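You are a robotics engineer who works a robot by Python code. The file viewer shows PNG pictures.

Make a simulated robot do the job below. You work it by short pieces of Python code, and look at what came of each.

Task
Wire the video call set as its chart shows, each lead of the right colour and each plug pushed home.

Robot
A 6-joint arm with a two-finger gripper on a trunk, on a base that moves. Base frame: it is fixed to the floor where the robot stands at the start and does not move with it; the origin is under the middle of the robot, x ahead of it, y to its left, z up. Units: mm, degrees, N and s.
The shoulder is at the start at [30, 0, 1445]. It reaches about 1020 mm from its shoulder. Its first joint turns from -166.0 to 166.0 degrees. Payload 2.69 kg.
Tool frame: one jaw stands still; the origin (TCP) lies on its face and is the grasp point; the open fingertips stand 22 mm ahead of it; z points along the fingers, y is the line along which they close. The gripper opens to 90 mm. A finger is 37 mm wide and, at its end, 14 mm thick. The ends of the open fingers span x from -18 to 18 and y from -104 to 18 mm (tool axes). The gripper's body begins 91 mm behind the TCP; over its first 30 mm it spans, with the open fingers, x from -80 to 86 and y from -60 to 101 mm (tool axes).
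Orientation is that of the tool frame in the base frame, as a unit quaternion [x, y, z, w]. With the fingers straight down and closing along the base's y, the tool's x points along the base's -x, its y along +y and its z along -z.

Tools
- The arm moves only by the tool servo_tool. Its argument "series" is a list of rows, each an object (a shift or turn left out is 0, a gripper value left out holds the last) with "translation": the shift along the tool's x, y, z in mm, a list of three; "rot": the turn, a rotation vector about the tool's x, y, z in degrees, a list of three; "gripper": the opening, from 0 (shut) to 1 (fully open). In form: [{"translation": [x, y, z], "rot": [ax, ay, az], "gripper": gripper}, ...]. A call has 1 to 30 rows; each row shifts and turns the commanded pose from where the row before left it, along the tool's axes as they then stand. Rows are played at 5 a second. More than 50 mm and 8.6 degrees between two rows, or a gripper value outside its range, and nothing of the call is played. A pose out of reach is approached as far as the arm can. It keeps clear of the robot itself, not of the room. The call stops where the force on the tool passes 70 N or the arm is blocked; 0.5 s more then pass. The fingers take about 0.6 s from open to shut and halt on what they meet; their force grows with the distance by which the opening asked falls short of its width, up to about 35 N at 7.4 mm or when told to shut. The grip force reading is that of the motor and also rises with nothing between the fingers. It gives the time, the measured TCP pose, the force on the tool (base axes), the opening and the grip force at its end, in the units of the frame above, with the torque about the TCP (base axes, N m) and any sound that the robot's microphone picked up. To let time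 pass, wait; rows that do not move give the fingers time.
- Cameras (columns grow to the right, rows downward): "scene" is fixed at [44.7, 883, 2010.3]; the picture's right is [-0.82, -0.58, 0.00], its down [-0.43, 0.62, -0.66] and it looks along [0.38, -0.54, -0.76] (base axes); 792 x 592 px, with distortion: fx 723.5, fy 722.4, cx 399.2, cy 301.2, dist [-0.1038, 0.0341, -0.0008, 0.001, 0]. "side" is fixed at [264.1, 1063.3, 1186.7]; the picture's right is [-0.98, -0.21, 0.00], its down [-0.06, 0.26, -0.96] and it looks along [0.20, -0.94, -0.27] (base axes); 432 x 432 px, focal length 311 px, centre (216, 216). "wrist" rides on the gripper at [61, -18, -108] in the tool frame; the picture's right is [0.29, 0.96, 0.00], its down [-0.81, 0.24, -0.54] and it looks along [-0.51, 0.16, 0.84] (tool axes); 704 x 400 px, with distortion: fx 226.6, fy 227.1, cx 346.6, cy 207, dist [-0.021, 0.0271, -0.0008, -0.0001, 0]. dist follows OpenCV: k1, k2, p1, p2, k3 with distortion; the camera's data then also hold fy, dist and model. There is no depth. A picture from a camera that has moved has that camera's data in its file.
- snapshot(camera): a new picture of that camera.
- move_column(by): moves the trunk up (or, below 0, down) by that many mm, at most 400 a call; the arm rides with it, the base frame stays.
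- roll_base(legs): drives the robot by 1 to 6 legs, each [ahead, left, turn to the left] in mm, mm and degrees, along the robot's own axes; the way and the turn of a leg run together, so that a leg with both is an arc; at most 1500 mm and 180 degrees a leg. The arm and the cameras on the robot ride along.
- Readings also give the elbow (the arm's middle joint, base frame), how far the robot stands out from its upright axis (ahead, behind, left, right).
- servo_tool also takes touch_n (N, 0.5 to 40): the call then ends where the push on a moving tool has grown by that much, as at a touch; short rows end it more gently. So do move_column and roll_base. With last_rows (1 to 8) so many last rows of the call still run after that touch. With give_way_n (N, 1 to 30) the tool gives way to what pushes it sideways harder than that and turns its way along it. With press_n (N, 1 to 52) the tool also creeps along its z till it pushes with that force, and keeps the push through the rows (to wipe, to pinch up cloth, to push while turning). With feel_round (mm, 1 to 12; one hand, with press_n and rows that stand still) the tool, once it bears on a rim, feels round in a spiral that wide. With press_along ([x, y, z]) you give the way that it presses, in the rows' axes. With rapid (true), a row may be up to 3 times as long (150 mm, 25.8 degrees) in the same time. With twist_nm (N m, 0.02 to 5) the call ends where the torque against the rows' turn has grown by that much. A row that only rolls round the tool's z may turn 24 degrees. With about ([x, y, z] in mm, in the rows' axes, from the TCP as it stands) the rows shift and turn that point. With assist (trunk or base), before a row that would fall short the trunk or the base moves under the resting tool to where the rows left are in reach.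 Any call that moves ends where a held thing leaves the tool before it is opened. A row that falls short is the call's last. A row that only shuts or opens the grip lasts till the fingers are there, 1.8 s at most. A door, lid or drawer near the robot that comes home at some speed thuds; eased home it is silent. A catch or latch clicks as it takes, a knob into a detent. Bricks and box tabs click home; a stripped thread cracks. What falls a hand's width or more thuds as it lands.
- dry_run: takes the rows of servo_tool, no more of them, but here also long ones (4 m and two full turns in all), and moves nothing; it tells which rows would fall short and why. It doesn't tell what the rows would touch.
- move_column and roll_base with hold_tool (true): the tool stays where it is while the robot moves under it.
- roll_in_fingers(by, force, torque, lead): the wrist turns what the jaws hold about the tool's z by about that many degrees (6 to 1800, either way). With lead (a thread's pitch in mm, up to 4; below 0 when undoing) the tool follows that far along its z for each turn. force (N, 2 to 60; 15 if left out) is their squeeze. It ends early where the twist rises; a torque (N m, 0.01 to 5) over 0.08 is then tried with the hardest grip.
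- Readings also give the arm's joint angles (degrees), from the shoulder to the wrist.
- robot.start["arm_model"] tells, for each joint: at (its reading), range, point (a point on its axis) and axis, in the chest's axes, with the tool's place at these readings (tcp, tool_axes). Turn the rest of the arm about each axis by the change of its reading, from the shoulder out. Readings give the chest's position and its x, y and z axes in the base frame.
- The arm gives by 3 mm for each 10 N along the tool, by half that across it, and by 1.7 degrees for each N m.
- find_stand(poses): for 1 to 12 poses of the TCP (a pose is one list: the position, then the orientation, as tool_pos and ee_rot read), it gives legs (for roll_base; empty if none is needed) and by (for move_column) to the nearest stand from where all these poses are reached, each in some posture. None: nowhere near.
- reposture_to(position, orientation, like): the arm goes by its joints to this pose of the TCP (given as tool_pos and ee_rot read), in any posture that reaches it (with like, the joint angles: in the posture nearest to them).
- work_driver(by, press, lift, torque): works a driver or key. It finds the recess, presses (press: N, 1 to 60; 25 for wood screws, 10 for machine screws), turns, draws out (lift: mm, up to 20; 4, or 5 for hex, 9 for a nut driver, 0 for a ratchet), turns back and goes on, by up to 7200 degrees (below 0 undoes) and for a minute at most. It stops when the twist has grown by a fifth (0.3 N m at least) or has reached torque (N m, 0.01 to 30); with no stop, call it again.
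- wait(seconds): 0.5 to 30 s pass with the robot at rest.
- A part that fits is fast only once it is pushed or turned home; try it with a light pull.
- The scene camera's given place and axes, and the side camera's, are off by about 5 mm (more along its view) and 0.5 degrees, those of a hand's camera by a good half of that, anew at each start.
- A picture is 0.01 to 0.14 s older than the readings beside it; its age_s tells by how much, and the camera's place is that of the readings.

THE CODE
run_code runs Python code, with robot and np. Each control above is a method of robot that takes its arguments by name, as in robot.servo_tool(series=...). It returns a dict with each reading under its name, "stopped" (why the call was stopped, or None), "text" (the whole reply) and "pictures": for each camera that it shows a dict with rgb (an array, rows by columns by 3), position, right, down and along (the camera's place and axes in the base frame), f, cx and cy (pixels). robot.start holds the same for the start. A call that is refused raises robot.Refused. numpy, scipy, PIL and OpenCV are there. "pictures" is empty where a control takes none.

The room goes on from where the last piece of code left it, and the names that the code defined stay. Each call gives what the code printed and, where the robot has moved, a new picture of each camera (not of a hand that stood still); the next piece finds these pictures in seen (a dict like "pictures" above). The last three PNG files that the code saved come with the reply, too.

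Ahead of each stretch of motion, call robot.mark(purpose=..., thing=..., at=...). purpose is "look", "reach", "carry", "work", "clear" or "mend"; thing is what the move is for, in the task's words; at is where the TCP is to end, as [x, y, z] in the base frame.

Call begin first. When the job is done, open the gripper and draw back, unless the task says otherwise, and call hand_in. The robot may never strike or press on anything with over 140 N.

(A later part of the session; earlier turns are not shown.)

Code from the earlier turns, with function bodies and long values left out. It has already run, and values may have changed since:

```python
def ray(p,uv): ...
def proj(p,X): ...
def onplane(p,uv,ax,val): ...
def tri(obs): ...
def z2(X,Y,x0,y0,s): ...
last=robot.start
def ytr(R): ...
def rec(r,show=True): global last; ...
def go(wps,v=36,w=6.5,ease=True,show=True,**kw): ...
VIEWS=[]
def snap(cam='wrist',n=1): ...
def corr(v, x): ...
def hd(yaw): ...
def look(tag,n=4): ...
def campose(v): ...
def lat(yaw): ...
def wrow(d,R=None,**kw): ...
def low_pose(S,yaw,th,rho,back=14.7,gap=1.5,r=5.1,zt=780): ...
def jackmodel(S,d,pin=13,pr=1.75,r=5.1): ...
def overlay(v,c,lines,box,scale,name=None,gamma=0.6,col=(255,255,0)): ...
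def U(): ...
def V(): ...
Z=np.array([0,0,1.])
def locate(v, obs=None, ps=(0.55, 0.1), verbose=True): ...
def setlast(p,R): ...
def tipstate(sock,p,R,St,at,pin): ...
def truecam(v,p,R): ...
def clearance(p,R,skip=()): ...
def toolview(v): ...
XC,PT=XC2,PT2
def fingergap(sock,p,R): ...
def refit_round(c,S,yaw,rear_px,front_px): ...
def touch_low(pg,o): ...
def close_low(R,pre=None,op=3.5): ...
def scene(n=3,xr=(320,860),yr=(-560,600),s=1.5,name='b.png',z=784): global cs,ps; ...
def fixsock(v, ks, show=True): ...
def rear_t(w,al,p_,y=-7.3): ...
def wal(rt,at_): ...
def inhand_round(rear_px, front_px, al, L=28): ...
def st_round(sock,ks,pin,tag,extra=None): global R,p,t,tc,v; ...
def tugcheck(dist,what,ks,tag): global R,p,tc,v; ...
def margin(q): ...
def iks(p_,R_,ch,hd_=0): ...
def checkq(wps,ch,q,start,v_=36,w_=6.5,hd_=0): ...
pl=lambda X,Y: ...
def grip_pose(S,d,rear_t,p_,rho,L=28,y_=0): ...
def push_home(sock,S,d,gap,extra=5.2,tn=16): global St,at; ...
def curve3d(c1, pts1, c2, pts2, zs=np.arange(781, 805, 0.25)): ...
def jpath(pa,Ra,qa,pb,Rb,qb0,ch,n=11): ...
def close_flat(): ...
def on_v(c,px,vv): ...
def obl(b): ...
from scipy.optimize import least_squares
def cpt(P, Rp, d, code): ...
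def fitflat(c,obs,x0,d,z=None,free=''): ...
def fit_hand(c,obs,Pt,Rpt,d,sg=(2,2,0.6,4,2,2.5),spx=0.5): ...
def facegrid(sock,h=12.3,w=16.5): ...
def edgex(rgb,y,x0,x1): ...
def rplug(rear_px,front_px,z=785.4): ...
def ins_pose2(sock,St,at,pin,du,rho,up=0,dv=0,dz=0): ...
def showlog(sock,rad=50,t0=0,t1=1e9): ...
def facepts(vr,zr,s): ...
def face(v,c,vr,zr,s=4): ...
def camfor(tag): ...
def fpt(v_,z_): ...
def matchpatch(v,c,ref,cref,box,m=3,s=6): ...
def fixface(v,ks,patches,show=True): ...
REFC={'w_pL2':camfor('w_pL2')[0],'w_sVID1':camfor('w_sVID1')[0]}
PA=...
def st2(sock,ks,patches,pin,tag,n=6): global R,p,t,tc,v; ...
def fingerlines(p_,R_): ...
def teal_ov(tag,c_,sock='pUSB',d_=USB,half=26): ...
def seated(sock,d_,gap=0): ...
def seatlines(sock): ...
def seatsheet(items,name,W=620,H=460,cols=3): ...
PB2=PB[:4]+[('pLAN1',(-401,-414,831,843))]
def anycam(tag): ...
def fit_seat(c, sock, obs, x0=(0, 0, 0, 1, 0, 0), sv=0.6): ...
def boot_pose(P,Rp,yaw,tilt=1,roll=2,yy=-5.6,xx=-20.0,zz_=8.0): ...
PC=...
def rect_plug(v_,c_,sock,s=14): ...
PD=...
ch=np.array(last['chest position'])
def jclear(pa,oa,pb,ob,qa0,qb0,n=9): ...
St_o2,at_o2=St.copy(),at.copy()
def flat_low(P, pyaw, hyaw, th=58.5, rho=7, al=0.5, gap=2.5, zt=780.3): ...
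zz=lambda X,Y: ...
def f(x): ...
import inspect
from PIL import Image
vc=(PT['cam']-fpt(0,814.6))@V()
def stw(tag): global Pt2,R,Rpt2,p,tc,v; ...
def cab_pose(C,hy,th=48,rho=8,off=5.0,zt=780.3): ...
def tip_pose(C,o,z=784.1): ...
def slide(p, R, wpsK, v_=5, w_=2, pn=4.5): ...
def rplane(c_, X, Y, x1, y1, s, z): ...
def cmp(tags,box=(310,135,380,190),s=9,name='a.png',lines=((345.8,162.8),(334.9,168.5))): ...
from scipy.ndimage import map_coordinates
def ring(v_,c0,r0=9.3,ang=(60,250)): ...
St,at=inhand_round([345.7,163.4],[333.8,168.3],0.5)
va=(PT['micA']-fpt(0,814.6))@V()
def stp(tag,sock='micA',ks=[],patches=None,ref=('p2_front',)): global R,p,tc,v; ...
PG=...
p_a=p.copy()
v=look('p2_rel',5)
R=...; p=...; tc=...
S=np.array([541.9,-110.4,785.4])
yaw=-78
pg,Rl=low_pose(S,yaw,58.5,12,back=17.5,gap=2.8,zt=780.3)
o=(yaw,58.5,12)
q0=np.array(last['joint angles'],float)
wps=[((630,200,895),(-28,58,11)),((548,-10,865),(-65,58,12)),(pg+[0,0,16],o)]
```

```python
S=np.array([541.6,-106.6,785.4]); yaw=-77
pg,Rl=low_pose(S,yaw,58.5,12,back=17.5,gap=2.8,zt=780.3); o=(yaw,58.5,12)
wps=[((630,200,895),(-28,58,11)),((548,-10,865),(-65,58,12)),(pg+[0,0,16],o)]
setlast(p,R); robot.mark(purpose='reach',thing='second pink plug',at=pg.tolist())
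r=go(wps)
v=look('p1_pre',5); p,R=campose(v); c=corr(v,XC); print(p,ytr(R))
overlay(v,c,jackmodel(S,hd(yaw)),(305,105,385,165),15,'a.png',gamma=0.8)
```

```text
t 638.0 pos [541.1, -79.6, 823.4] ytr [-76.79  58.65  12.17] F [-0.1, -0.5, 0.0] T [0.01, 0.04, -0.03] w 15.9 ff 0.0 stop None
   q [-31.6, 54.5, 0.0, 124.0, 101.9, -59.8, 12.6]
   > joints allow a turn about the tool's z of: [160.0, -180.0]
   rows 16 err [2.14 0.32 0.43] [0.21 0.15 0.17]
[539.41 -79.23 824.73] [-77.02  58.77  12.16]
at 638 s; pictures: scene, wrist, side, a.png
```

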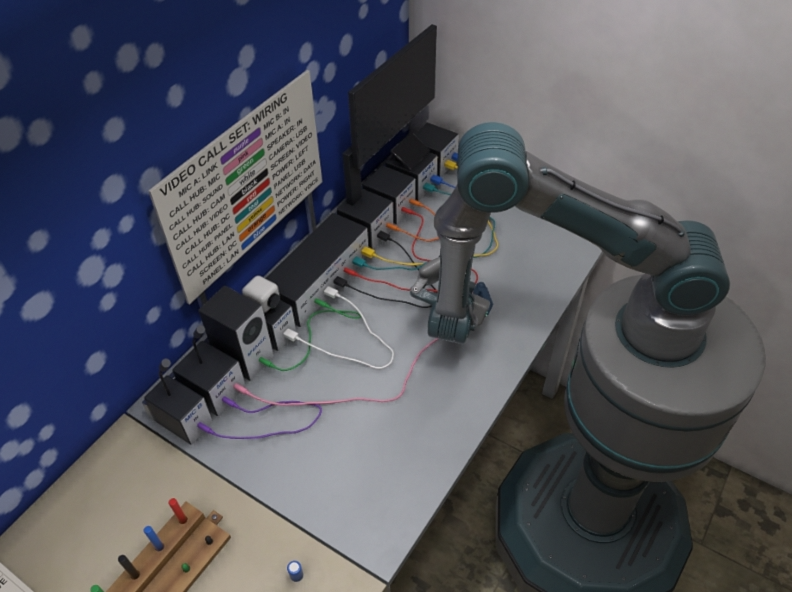

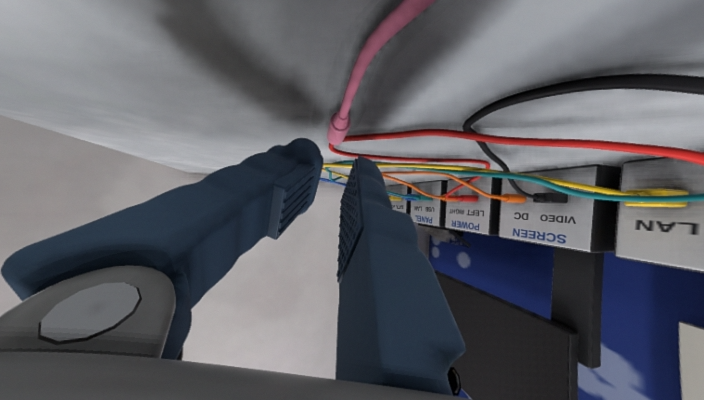

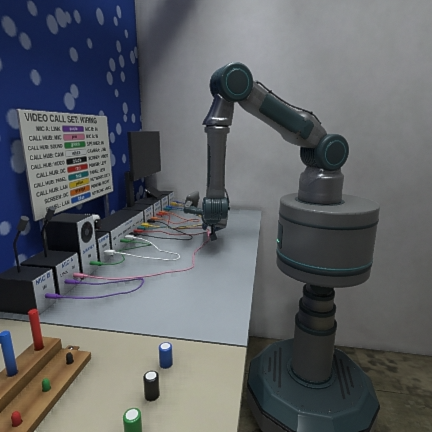

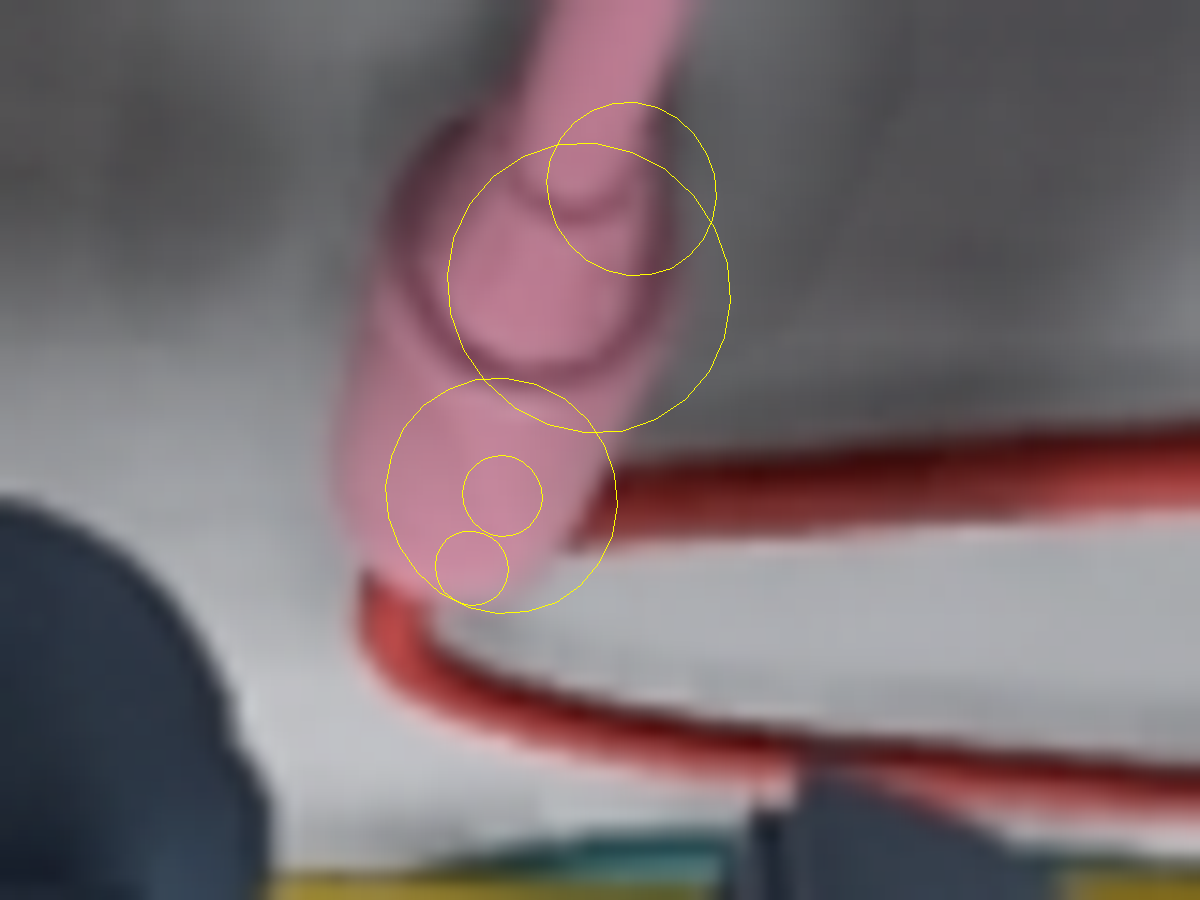

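```python
VW={x['tag']:x for x in VIEWS}
r1=ring(v,z2(535,245,305,105,15),r0=9.6,ang=(-20,250)); r2=ring(VW['p2_pre'],z2(668,380,305,105,15),r0=9.3,ang=(-10,250)); print(r1,r2)
def ringpos(v_,rr,K):
    c_=corr(v_,XC); d=ray(c_,rr[:2]); d=d[1] if isinstance(d,tuple) else d
    d=d/np.linalg.norm(d); dep=K/rr[2]; return c_['position']+d*dep/(d@c_['along'])
# calibration: rear of the first pink plug as it was found in the socket (al 0.5), at the moment of closing
pc,Rc=campose(VW['p2_closed']); rear2=pc+Rc@(St-28*at); c2=corr(VW['p2_pre'],XC)
K=r2[0][2]*((rear2-c2['position'])@c2['along']); print(rear2,K,K/226.8)
for K_ in (K,4.7*226.8): print(ringpos(VW['p2_pre'],r2[0],K_),ringpos(v,r1[0],K_))
print(ringpos(VW['p2_low'],ring(VW['p2_low'],(345,159.3),ang=(30,260))[0],K))
out=refit_round(c,S,yaw,r1[0][:2],z2(450,483,305,105,15)); print(out)
```

```text
(array([340.26, 120.59,   8.88]), 27, np.float64(0.23)) (array([349.51, 128.62,   8.13]), 22, np.float64(0.22))
[ 541.65 -216.99  785.33] 978.1574845133059 4.312863688330273
[ 541.72 -217.08  786.72] [529.91 -69.84 787.52]
[ 547.85 -208.06  783.29] [533.21 -79.3  784.09]
[ 539.77 -220.82  786.41]
rear [533.37 -79.76 783.92] front [ 539.34 -107.12  785.03] yaw -77.6820125394017
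(array([ 539.34, -107.12,  785.4 ]), np.float64(-77.6820125394017))
at 638 s; pictures: none, as the robot has not moved
```

```python
S,yaw=out; pg,Rl=low_pose(S,yaw,58.5,12,back=18.8,gap=2.8,zt=780.3); o=(yaw,58.5,12)
setlast(p,R); robot.mark(purpose='reach',thing='second pink plug',at=pg.tolist())
r=touch_low(pg,o)
v=look('p1_low',6); p,R=campose(v); print(p,ytr(R),pg,(p-pg)@hd(yaw),(p-pg)@lat(yaw),(np.array(last['tool_pos'])-pg)@hd(yaw))
print(ring(v,(344.7,159.5),ang=(30,260)))
cmp(['g2_low','o2_low','p2_low','p1_low'])
```

```text
t 640.3 pos [537.3, -79.2, 805.1] ytr [-77.37  58.89  11.91] F [0.2, -0.2, 0.3] T [-0.06, 0.05, 0.0] w 15.9 ff 0.0 stop stopped in row 9: the force on the tool changed by as much as was asked; the commanded pose now lies on the row's line, as far along as the tool got
   q [-31.8, 57.3, 0.0, 122.8, 101.8, -59.6, 14.3]
   > joints allow a turn about the tool's z of: [150.0, -180.0]
   > stopped in row 9: the force on the tool changed by as much as was asked; the commanded pose now lies on the row's line, as far along as the tool got
[536.64 -79.27 803.18] [-77.45  58.77  12.02] [536.74 -79.14 806.97] 0.10251107200702861 -0.12327286336399793 0.17772400697090307
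(array([345.94, 157.41,   9.08]), 23, np.float64(0.21))
at 640 s; pictures: scene, wrist, side, a.png
```

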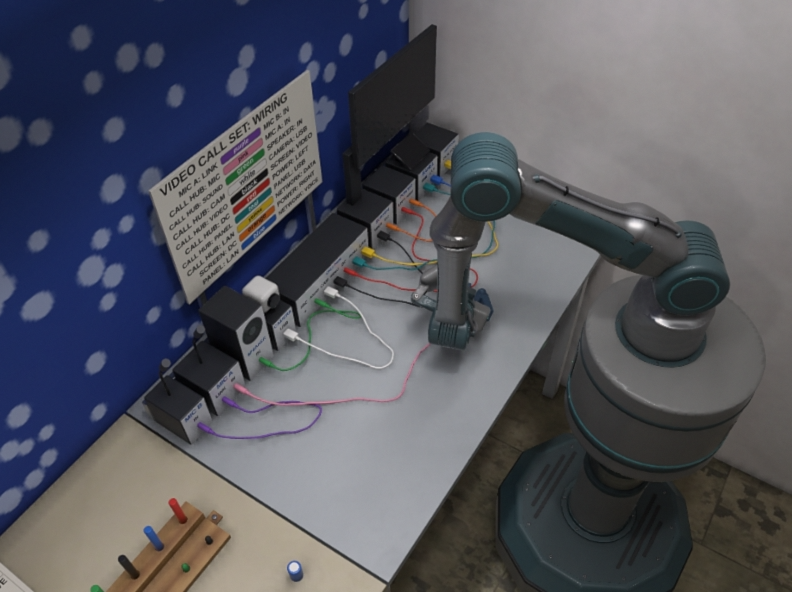

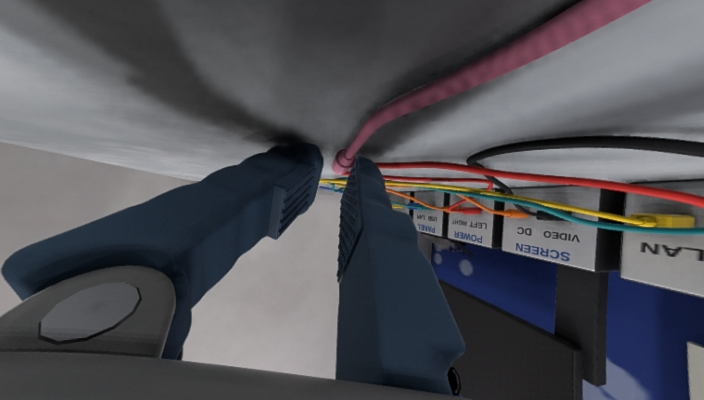

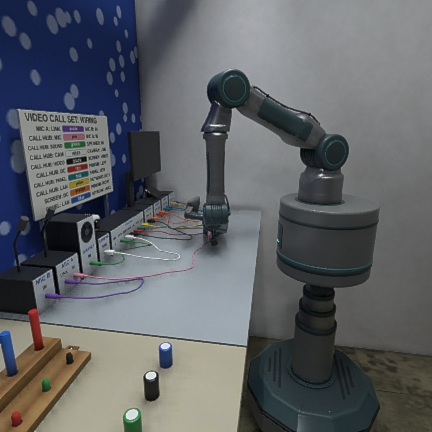

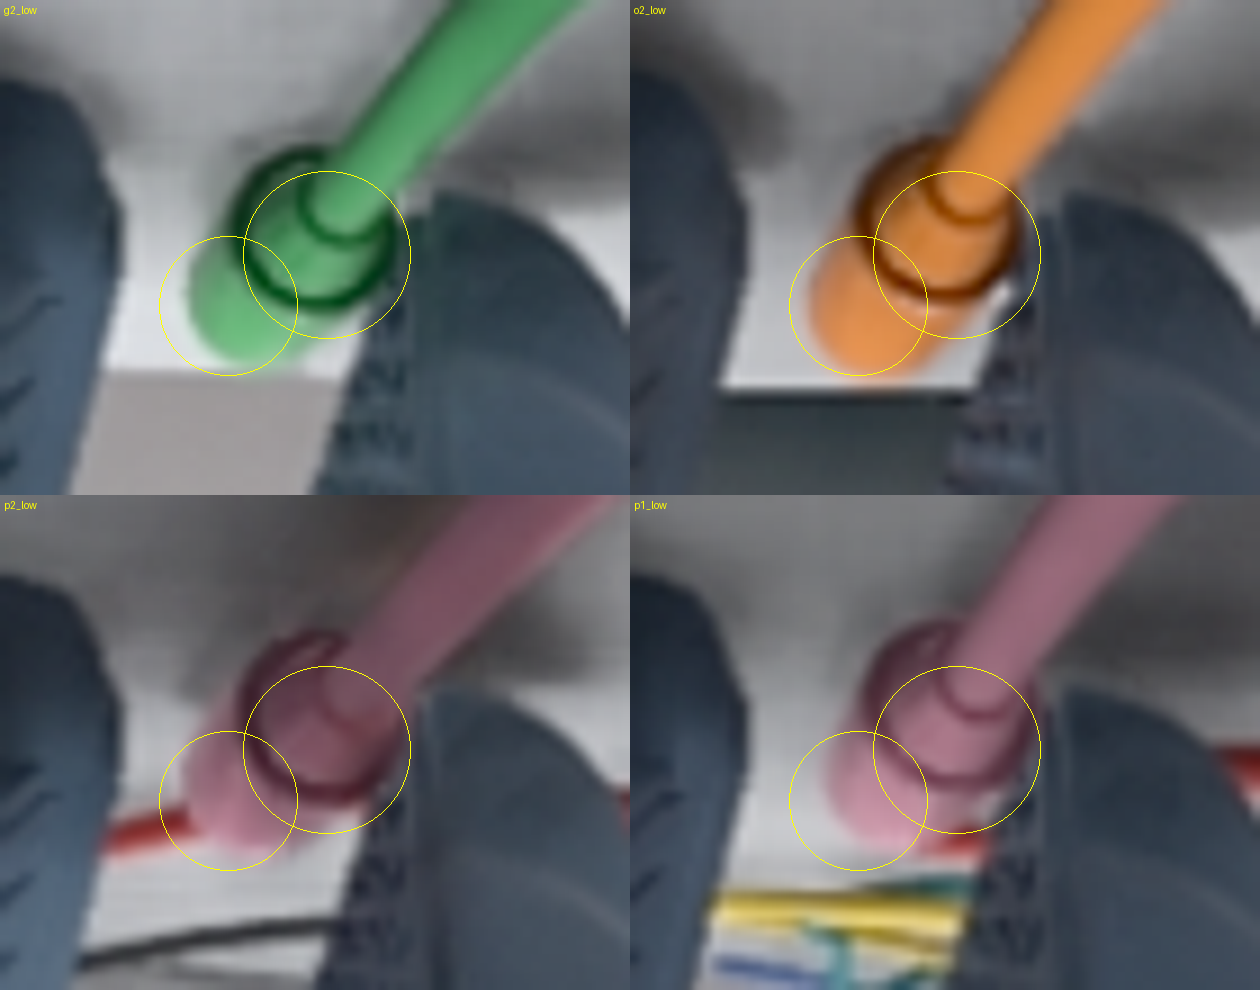

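```python
print(PA,PB2,PC,PD,sep='\n')
VW={x['tag']:x for x in VIEWS}
ims=[face(VW[t],corr(VW[t],XC),(-40,-420),(778,875),3) for t in ['p1_pre','p1_low']]
Image.fromarray(np.clip(np.vstack(ims),0,255).astype(np.uint8)).save('a.png')
# silhouette of the rear ring by colour edge
def sil(v_,c0,r0,ang):
    g=v_['rgb'].astype(float); chm=g[...,0]-g[...,1]; lum=g.mean(2); out=[]
    for a in np.radians(ang):
        rs=np.arange(r0-2.5,r0+3,0.05); xs=c0[0]+rs*np.cos(a); ys=c0[1]+rs*np.sin(a)
        pr=map_coordinates(lum,[ys,xs],order=3); gr=np.gradient(pr); i=gr.argmax(); out.append((xs[i],ys[i]))
    pts=np.array(out); s=least_squares(lambda x:np.linalg.norm(pts-x[:2],axis=1)-x[2],[*c0,r0],loss='soft_l1',f_scale=0.2); return s.x.round(2),np.std(s.fun).round(2)
for t,c0 in [('g2_low',(344.7,160)),('o2_low',(344.2,158.9)),('p2_low',(345.7,159)),('p1_low',(345.6,157.8))]:
    print(t,sil(VW[t],c0,9.4,np.arange(50,270,8)))
for t,c0 in [('p2_pre',(349.3,129.3)),('p1_pre',(340.2,120.7))]:
    print(t,sil(VW[t],c0,9.4,np.arange(-10,240,8)))
```

```text
[('w_pL2', (-30, -66, 831, 843)), ('w_pL2', (-69, -100, 830, 844)), ('w_pL2', (-131, -144, 831, 843)), ('w_sVID1', (-185, -199, 853, 866))]
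[('w_pL2', (-133, -168, 831, 843)), ('w_pL2', (-140, -182, 853, 866)), ('w_pL2', (-175, -190, 830, 844)), ('pLAN3', (-288, -303, 853, 866)), ('pLAN1', (-401, -414, 831, 843))]
[('pUSB1', (-355, -374, 830, 844)), ('pUSB1', (-357, -400, 851, 866)), ('pLAN3', (-238, -262, 830, 844)), ('pLAN3', (-243, -263, 852, 866))]
[('pLAN1', (-386, -412, 830, 844)), ('pLAN1', (-388, -406, 851, 866)), ('pLAN3', (-238, -262, 830, 844)), ('pLAN3', (-243, -263, 852, 866)), ('pLAN3', (-275, -303, 852, 866))]
g2_low (array([344.51, 159.87,   9.53]), np.float64(0.53))
o2_low (array([344.13, 158.83,   9.6 ]), np.float64(0.26))
p2_low (array([345.57, 159.21,   9.94]), np.float64(0.28))
p1_low (array([345.59, 157.75,  10.11]), np.float64(0.49))
p2_pre (array([349.3 , 129.55,   9.57]), np.float64(0.42))
p1_pre (array([340.11, 120.66,   9.82]), np.float64(0.26))
at 640 s; pictures: a.png
```

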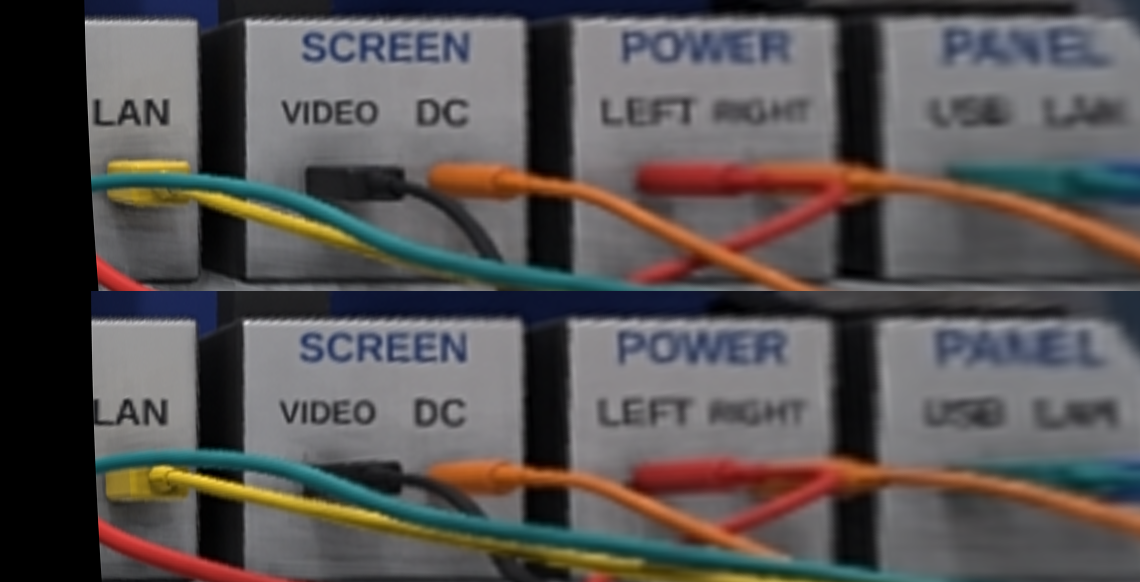

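```python
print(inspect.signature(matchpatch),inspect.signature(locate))
def fix2(v_,patches,init=None,it=4,ps_=(3,0.15)):
    c_=corr(v_,XC) if init is None else init
    for k in range(it):
        obs=[]; out=[]
        for i,(rt,box) in enumerate(patches):
            dv,dz,sc=matchpatch(v_,c_,VW[rt],REFC[rt],box,m=4); vc_,zc=(box[0]+box[1])/2,(box[2]+box[3])/2
            out.append((round(float(dv),2),round(float(dz),2),round(float(sc),2)))
            if sc>0.7: PT['_%d'%i]=fpt(vc_,zc); obs.append((v_,'_%d'%i,proj(c_,fpt(vc_+dv,zc+dz)),0.25))
        p_,R_=locate(v_,obs,ps=ps_,verbose=False); c_=truecam(v_,p_,R_)
    print(out,p_.round(2),ytr(R_).round(2),'campose',campose(v_)[0].round(2),'tool',np.round(v_['tool_pos'],1)); return p_,R_,c_
PH=[('w_pL2',(-72,-98,831,843)),('w_pL2',(-133,-168,831,843)),('w_pL2',(-140,-182,853,866)),('w_pL2',(-175,-192,830,844)),('pLAN3',(-238,-262,830,844)),('pLAN3',(-243,-263,852,866)),('pLAN3',(-275,-303,852,866)),('pUSB1',(-357,-400,851,866))]
pa,Ra,ca=fix2(VW['p1_pre'],PH); pb,Rb,cb=fix2(VW['p1_low'],PH)
ra=onplane(ca,(340.15,120.65),2,785.4); print('rear from height',ra,'al',(ra-pb)@hd(yaw))
X_=tri([(ca,(340.15,120.65)),(cb,(345.7,157.6))]); print(X_)
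```

```text
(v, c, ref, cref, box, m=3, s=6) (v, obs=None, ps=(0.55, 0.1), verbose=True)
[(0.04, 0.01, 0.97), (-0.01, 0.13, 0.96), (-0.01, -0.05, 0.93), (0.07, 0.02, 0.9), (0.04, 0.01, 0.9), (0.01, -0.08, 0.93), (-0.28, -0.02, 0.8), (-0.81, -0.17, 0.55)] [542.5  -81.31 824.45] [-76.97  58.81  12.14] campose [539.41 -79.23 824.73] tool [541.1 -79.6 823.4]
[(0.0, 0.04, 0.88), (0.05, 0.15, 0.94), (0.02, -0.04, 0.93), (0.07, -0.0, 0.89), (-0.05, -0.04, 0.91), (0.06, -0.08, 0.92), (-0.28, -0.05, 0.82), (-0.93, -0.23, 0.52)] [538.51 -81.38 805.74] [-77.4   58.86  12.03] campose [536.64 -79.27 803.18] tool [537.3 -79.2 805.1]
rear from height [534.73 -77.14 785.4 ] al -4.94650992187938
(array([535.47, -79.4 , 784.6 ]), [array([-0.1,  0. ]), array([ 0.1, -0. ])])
at 640 s; pictures: none, as the robot has not moved
```

```python
r=close_low(R,pre=[wrow(-4.0*hd(yaw)+0.3*lat(yaw)+[0,0,-0.2],R)])
v=look('p1_closed',5); VW={x['tag']:x for x in VIEWS}; p,R,tc=fix2(v,PH[:7]); print('moved',(p-pb)@hd(yaw))
print(ring(v,(345.8,162.8),ang=(30,260)))
cmp(['g2_closed','o2_closed','p2_closed','p1_closed'])
```

```text
t 641.9 pos [535.1, -74.8, 804.1] ytr [-77.73  58.57  12.03] F [-2.3, 1.2, 9.1] T [-0.08, 0.0, 0.04] w 8.1 ff 21.8 stop None
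   q [-32.3, 57.5, 0.0, 122.3, 102.8, -59.3, 13.9]
   > mean force: [-2.25, 0.3, 8.3]
   > joints allow a turn about the tool's z of: [150.0, -180.0]
[(0.08, -0.01, 0.97), (-0.06, 0.17, 0.94), (-0.05, -0.06, 0.93), (-0.01, 0.03, 0.9), (0.13, -0.06, 0.89), (0.06, -0.08, 0.89), (-0.24, 0.01, 0.81)] [536.77 -77.5  804.65] [-77.77  58.6   11.93] campose [534.54 -74.7  803.89] tool [535.1 -74.8 804.1]
moved -4.158303024702909
(array([345.7, 162.8,   8.6]), 20, np.float64(0.65))
at 642 s; pictures: scene, wrist, side, a.png
```

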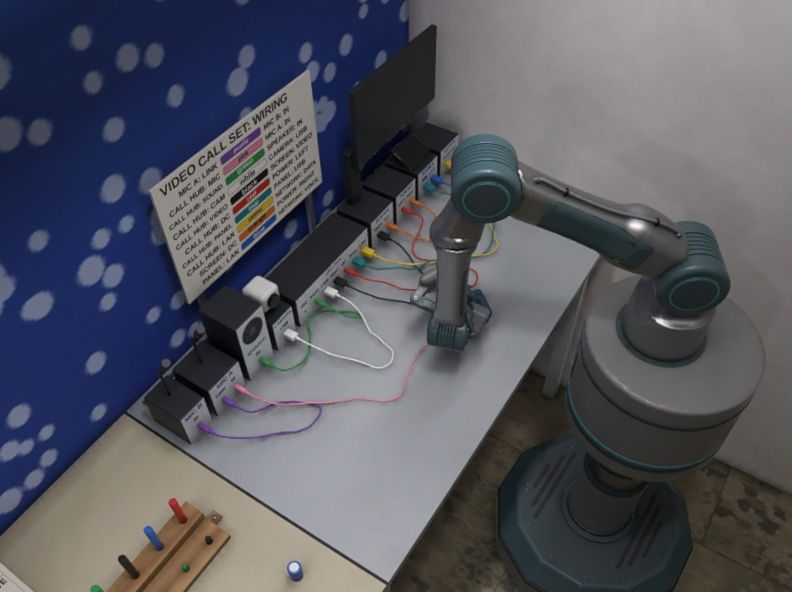

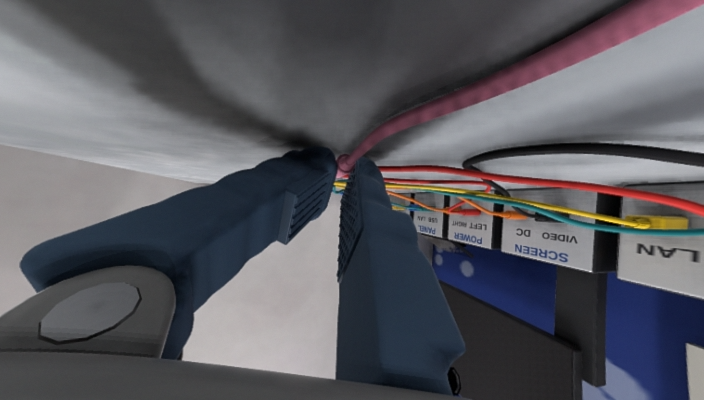

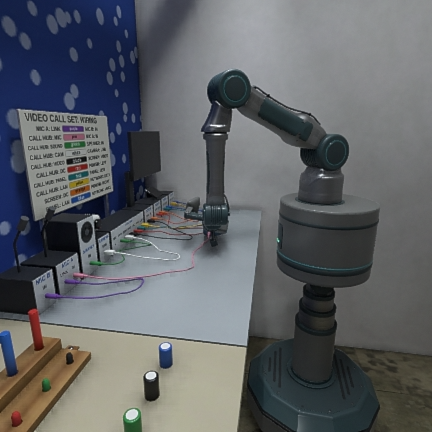

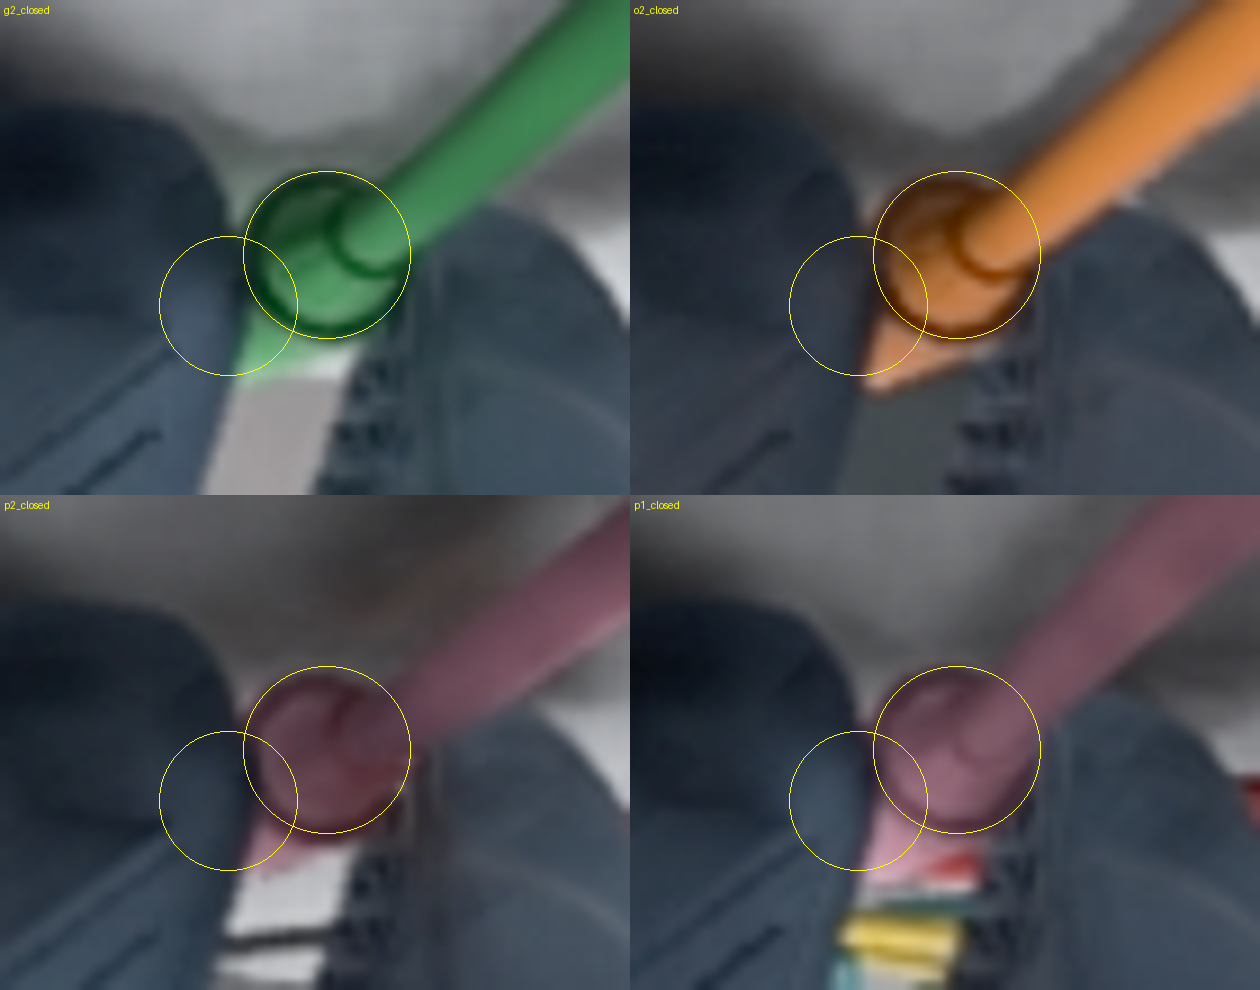

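```python
St_p2,at_p2=St,at
c=toolview(v)
St,at=inhand_round([345.6,162.7],[335.9,169.0],0.2)
pi_,oi=ins_pose2('hMIC',St,at,13,-13,11,dz=2); print(pi_,oi)
q0=np.array(last['joint angles'],float)
wps=[(p+[-1,4,20],None),((565,10,865),(-52,58.5,12)),((650,130,862),(-14,59,11.5)),(pi_,oi)]
qe=checkq(wps,ch,q0,(p,R))
```

```text
rear [15.2  -6.    9.86] p,y [57.7 -4.8] w,al (np.float64(18.12), np.float64(0.2), np.float64(57.7))
[741.9  171.45 835.49] [ 7.39 58.62 10.96]
0 [536. -75. 822. -78.  59.  12.] [-33.  55.   0. 123. 105. -60.  12.] 0.0 (np.float64(23.6), 'cam', 'table')
1 [540. -54. 845. -73.  59.  12.] [-36.  52.   0. 124. 104. -60.  10.] 0.0 (np.float64(46.9), 'cam', 'table')
2 [547. -35. 855. -67.  59.  12.] [-38.  50.   0. 126. 100. -60.   9.] 0.0 (np.float64(57.1), 'cam', 'table')
3 [553. -17. 861. -61.  59.  12.] [-39.  49.   0. 127.  95. -60.  10.] 0.0 (np.float64(63.3), 'cam', 'table')
4 [561.   1. 864. -55.  59.  12.] [-41.  48.   0. 128.  90. -59.  10.] 0.0 (np.float64(66.7), 'cam', 'table')
5 [570.  21. 865. -49.  59.  12.] [-42.  48.   0. 129.  85. -59.  10.] 0.0 (np.float64(67.2), 'cam', 'table')
6 [581.  42. 865. -42.  59.  12.] [-42.  48.   0. 129.  80. -59.  10.] 0.0 (np.float64(66.9), 'cam', 'table')
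7 [593.  63. 865. -36.  59.  12.] [-43.  48.   0. 128.  74. -58.  10.] 0.0 (np.float64(66.3), 'cam', 'table')
8 [607.  84. 864. -30.  59.  12.] [-43.  49.   0. 127.  68. -58.  10.] 0.0 (np.float64(65.6), 'cam', 'table')
9 [622. 103. 863. -24.  59.  12.] [-42.  49.   0. 127.  61. -57.   9.] 0.0 (np.float64(64.7), 'cam', 'table')
10 [639. 121. 863. -18.  59.  12.] [-40.  49.   0. 125.  54. -56.   9.] 0.0 (np.float64(63.8), 'cam', 'table')
11 [658. 136. 861. -12.  59.  11.] [-38.  50.   0. 124.  46. -55.   8.] 0.0 (np.float64(62.4), 'cam', 'table')
12 [682. 149. 855.  -5.  59.  11.] [-35.  51.   0. 121.  37. -53.   8.] 0.0 (np.float64(56.9), 'cam', 'table')
13 [710. 161. 846.   1.  59.  11.] [-32.  53.   0. 118.  27. -51.   8.] 0.0 (np.float64(48.3), 'cam', 'table')
14 [733. 169. 839.   6.  59.  11.] [-29.  55.   0. 114.  20. -49.   8.] 0.0 (np.float64(40.9), 'cam', 'table')
15 [742. 171. 835.   7.  59.  11.] [-28.  55.   0. 112.  17. -48.   9.] 0.0 (np.float64(38.0), 'cam', 'table')
at 642 s; pictures: none, as the robot has not moved
```

```python
setlast(p,R); robot.mark(purpose='carry',thing='second pink plug to CALL HUB MIC',at=np.array(pi_+[0,0,3]).tolist())
wps[-1]=(pi_+[0,0,3],oi)
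r=go(wps,v=32,w=6)
v=look('p1_front',6); VW={x['tag']:x for x in VIEWS}
cmp(['p1_closed','p1_front','g2_front','p2_front'])
vh=(PT['hMIC']-fpt(0,814.6))@V(); print(vh)
REFC['wb_rel']=fixface(VW['wb_rel'],['hMIC','micA'],[('g2_front',(vc+14,vc-14,831,843))])[2]
ims=[face(VW['wb_rel'],REFC['wb_rel'],(vh+170,vh-150),(778,875),4),face(v,corr(v,XC),(vh+170,vh-150),(778,875),4)]
Image.fromarray(np.clip(np.vstack(ims),0,255).astype(np.uint8)).save('b.png')
```

```text
t 646.0 pos [740.5, 176.6, 836.0] ytr [ 7.59 58.66 10.91] F [0.0, 0.4, -0.1] T [0.01, 0.01, 0.01] w 8.1 ff 21.5 stop None
   q [-28.3, 54.9, 0.0, 112.9, 16.4, -47.8, 8.7]
   > joints allow a turn about the tool's z of: [160.0, -180.0]
   rows 18 err [-1.4   5.15 -2.49] [ 0.21  0.04 -0.05]
137.15582228041887
[(np.float64(0.11), np.float64(0.07), 0.96)] [727.21 234.21 884.44] [ 2.85 55.38  7.7 ]
at 646 s; pictures: scene, wrist, side, a.png, b.png
```

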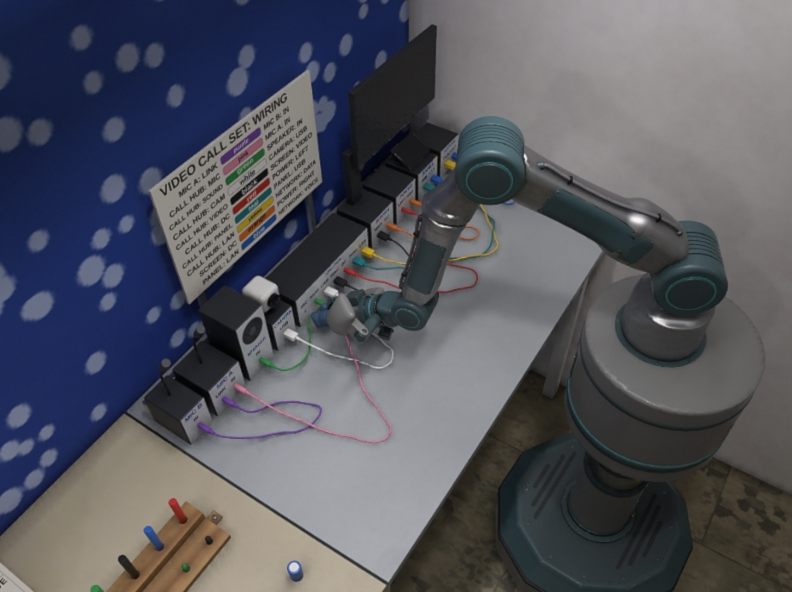

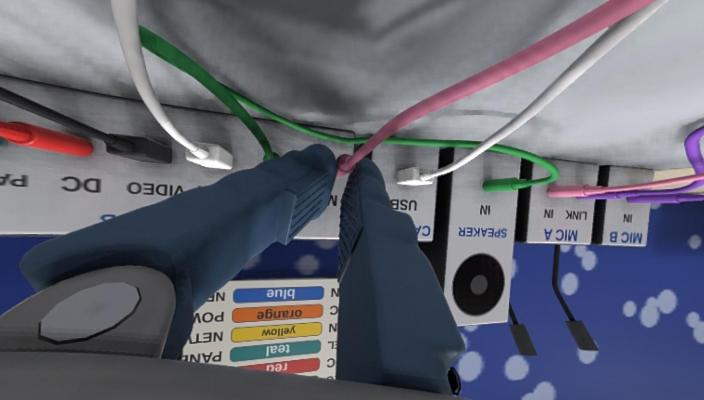

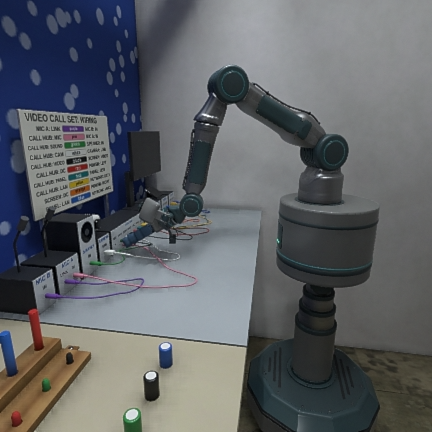

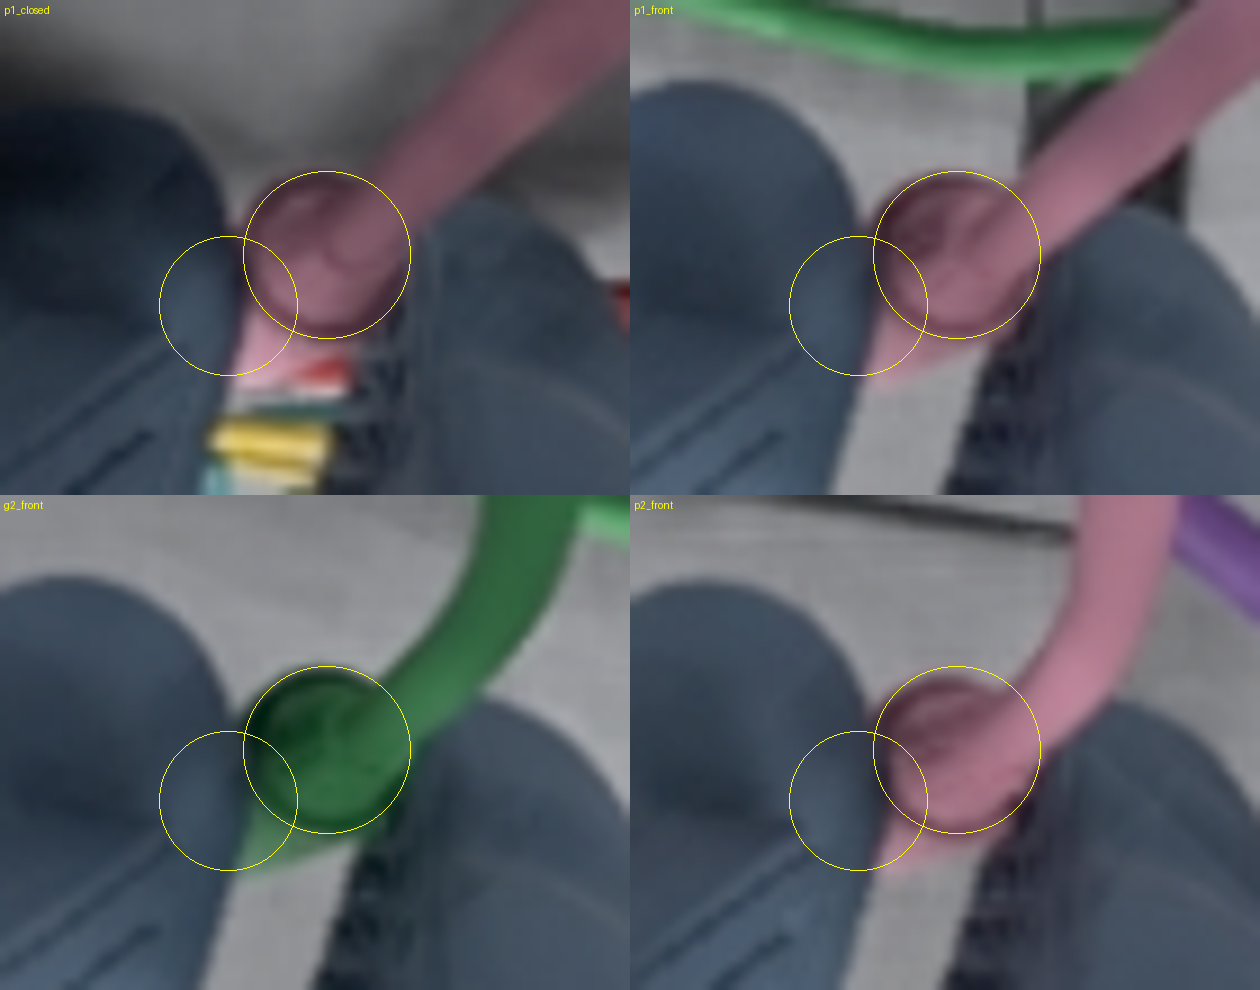

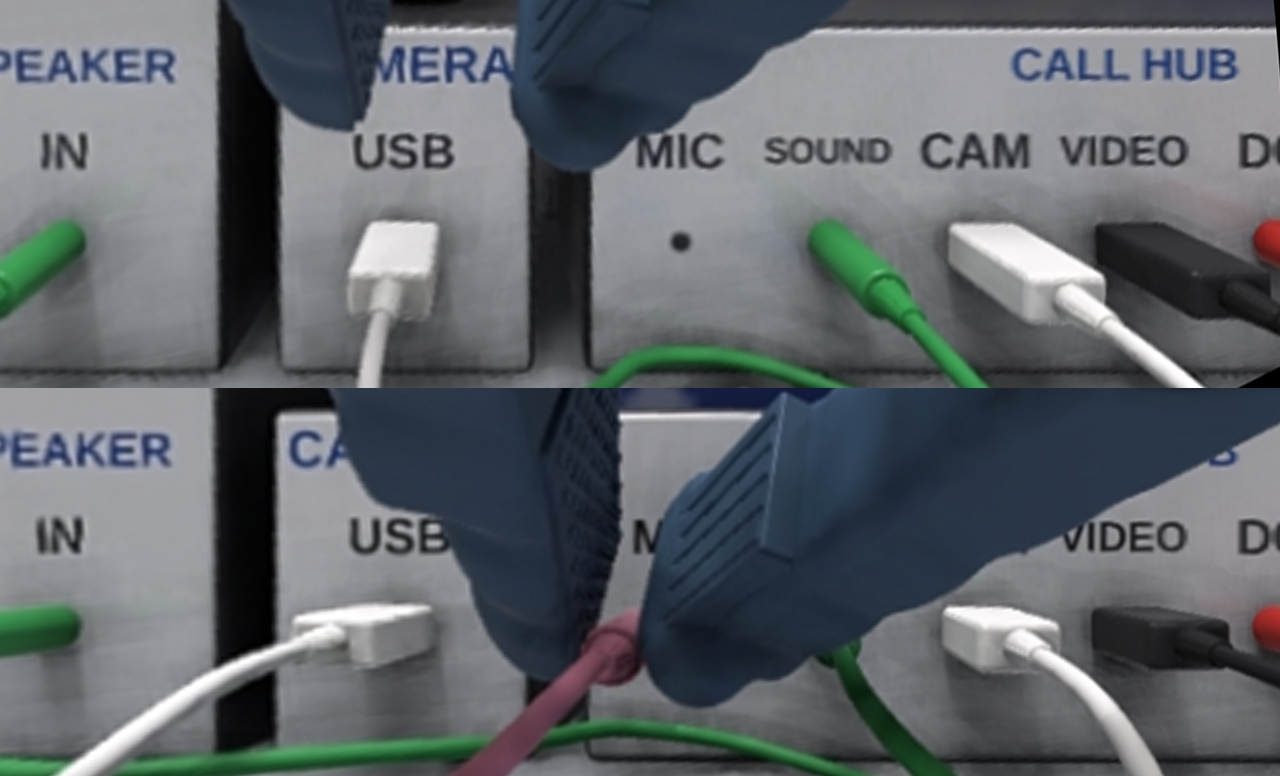

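```python
PI=[('wb_rel',(vh+82,vh+62,831,843)),('wb_rel',(vh-98,vh-127,832,842)),('wb_rel',(vh+161,vh+147,831,843)),('wb_rel',(vh+165,vh+127,853,865)),('wb_rel',(vh-138,vh-147,831,843))]
p,R,tc=fix2(v,PI,ps_=(1.5,0.12))
St,at=inhand_round([345.7,163.0],[335.3,169.0],0.2)
print(tipstate('hMIC',p,R,St,at,13),tipstate('hMIC',p,R,St_p2,at_p2,13),tipstate('hMIC',p,R,St_o2,at_o2,13))
def jm(S_,a_):
    L=jackmodel(S_,a_); return L
def enh(v_,box,s):
    a=v_['rgb'].astype(float); g=a[box[1]:box[3],box[0]:box[2]]; lo,hi=np.percentile(g,1),np.percentile(g,99.5); b=dict(v_); b['rgb']=np.clip((a-lo)/(hi-lo),0,1)*255; return b
box=(325,148,365,182)
ims=[overlay(enh(VW[t],box,1),toolview(VW[t]),m_,box,15,gamma=1.0) for t,m_ in [('p2_front2',[]),('p1_front',[]),('p2_front2',jm(St_p2,at_p2)),('p1_front',jm(St,at))]]
S_=Image.new('RGB',(1200,1020))
for i,im in enumerate(ims): S_.paste(im,((i%2)*600,(i//2)*510))
S_.save('a.png')
```

```text
[(0.04, 0.02, 0.96), (0.02, -0.02, 0.9), (-0.03, 0.05, 0.96), (-0.02, -0.0, 0.96), (-0.03, -0.04, 0.99)] [740.13 175.29 835.38] [ 7.5  58.81 10.86] campose [739.5  175.89 836.05] tool [740.5 176.6 836. ]
rear [15.09 -5.91  9.76] p,y [57.7 -5.8] w,al (np.float64(17.97), np.float64(0.2), np.float64(57.7))
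(array([-14.56,   3.32,   2.02]), array([-0.88, -0.04])) (array([-14.56,   1.79,   1.39]), array([-3.05, -1.21])) (array([-15.59,   2.81,   2.15]), array([-1.1 , -0.53]))
at 646 s; pictures: a.png
```

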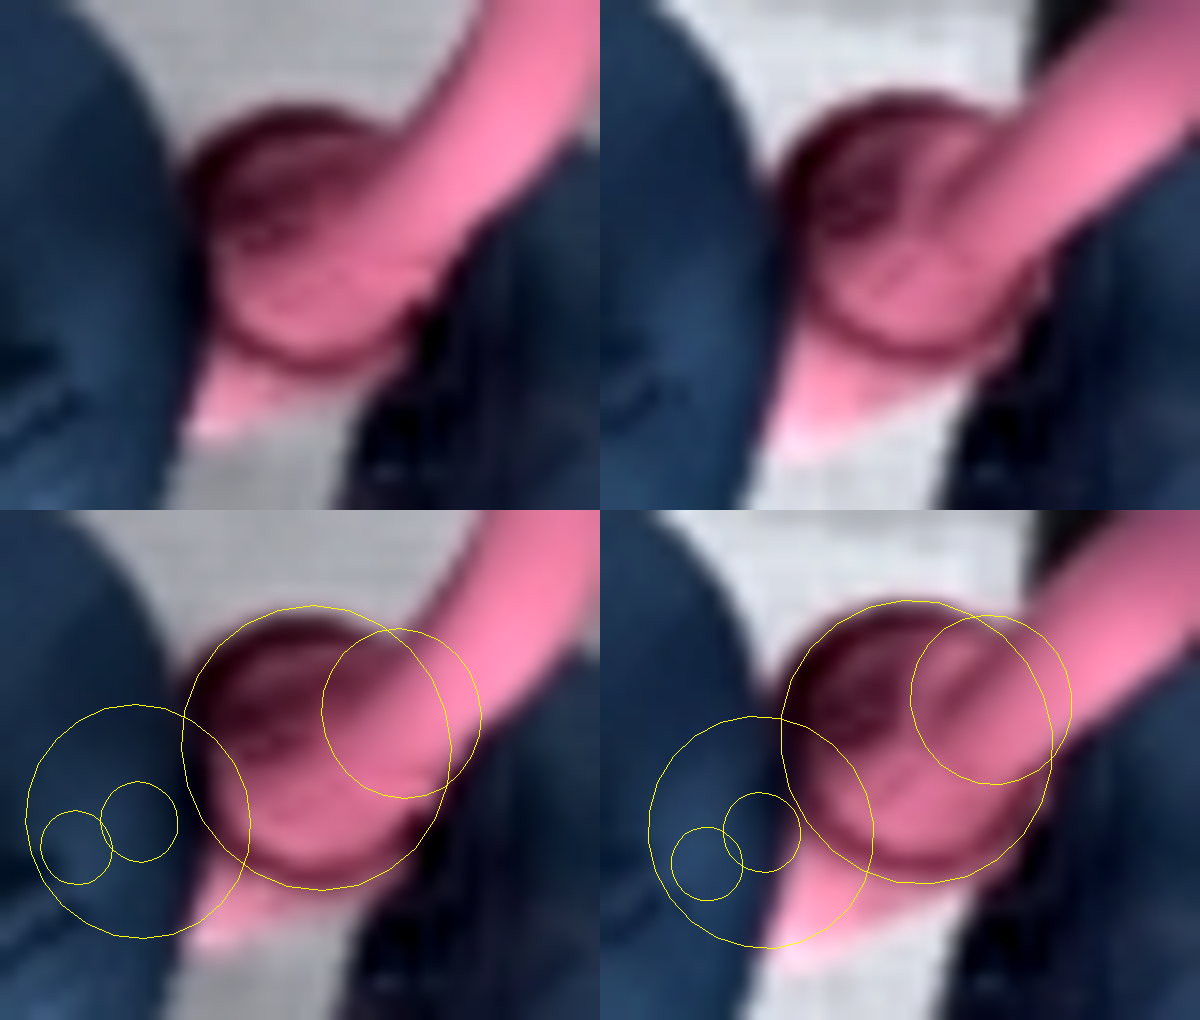

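```python
St,at=inhand_round([345.7,163.0],[335.4,169.8],0.2)
pi_,oi=ins_pose2('hMIC',St,at,13,-3.5,11); print(pi_,oi)
setlast(p,R); robot.mark(purpose='carry',thing='second pink plug to CALL HUB MIC',at=np.array(pi_).tolist())
r=go([(pi_,oi)],v=7,w=2)
def stq(tag,ref='p1_front'):
    global v,p,R,tc,VW
    v=look(tag,5); VW={x['tag']:x for x in VIEWS}; p,R,tc=fix2(v,PI,ps_=(1.5,0.12)); t,ang=tipstate('hMIC',p,R,St,at,13); print('tip',t.round(2),ang.round(1),'finger gap',round(fingergap('hMIC',p,R),2))
    cmp([ref,tag]); return t
t=stq('p1_front2')
rr,psd=snap('side',8); psd['tag']='side'; cd=corr(psd,XC); u0=proj(cd,PT['hMIC']).astype(int)
overlay(psd,cd,[[p+R@St,p+R@(St+13*at)]],(u0[0]-14,u0[1]-14,u0[0]+26,u0[1]+12),26,'b.png',gamma=0.8)
```

```text
rear [14.97 -5.87 10.08] p,y [56.7 -5.5] w,al (np.float64(18.05), np.float64(0.2), np.float64(56.7))
[751.34 171.74 833.39] [ 8.01 57.75 10.95]
t 647.0 pos [752.0, 171.6, 834.2] ytr [ 7.94 57.92 11.  ] F [-0.6, 0.8, 0.1] T [0.02, -0.02, 0.05] w 8.1 ff 21.6 stop None
   q [-26.9, 55.2, 0.0, 111.5, 14.3, -45.9, 9.2]
   > joints allow a turn about the tool's z of: [160.0, -180.0]
   rows 4 err [ 0.66 -0.14  0.81] [-0.07  0.17  0.05]
[(0.03, -0.01, 0.95), (0.02, -0.01, 0.84), (-0.01, -0.0, 0.97), (-0.05, -0.04, 0.96), (-0.02, 0.0, 0.99)] [750.6  170.83 833.89] [ 7.85 57.94 11.08] campose [751.18 171.04 831.6 ] tool [752.  171.6 834.2]
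tip [-4.23 -0.97  0.62] [-0.2  0.2] finger gap 18.98
at 647 s; pictures: scene, wrist, side, a.png, b.png
```

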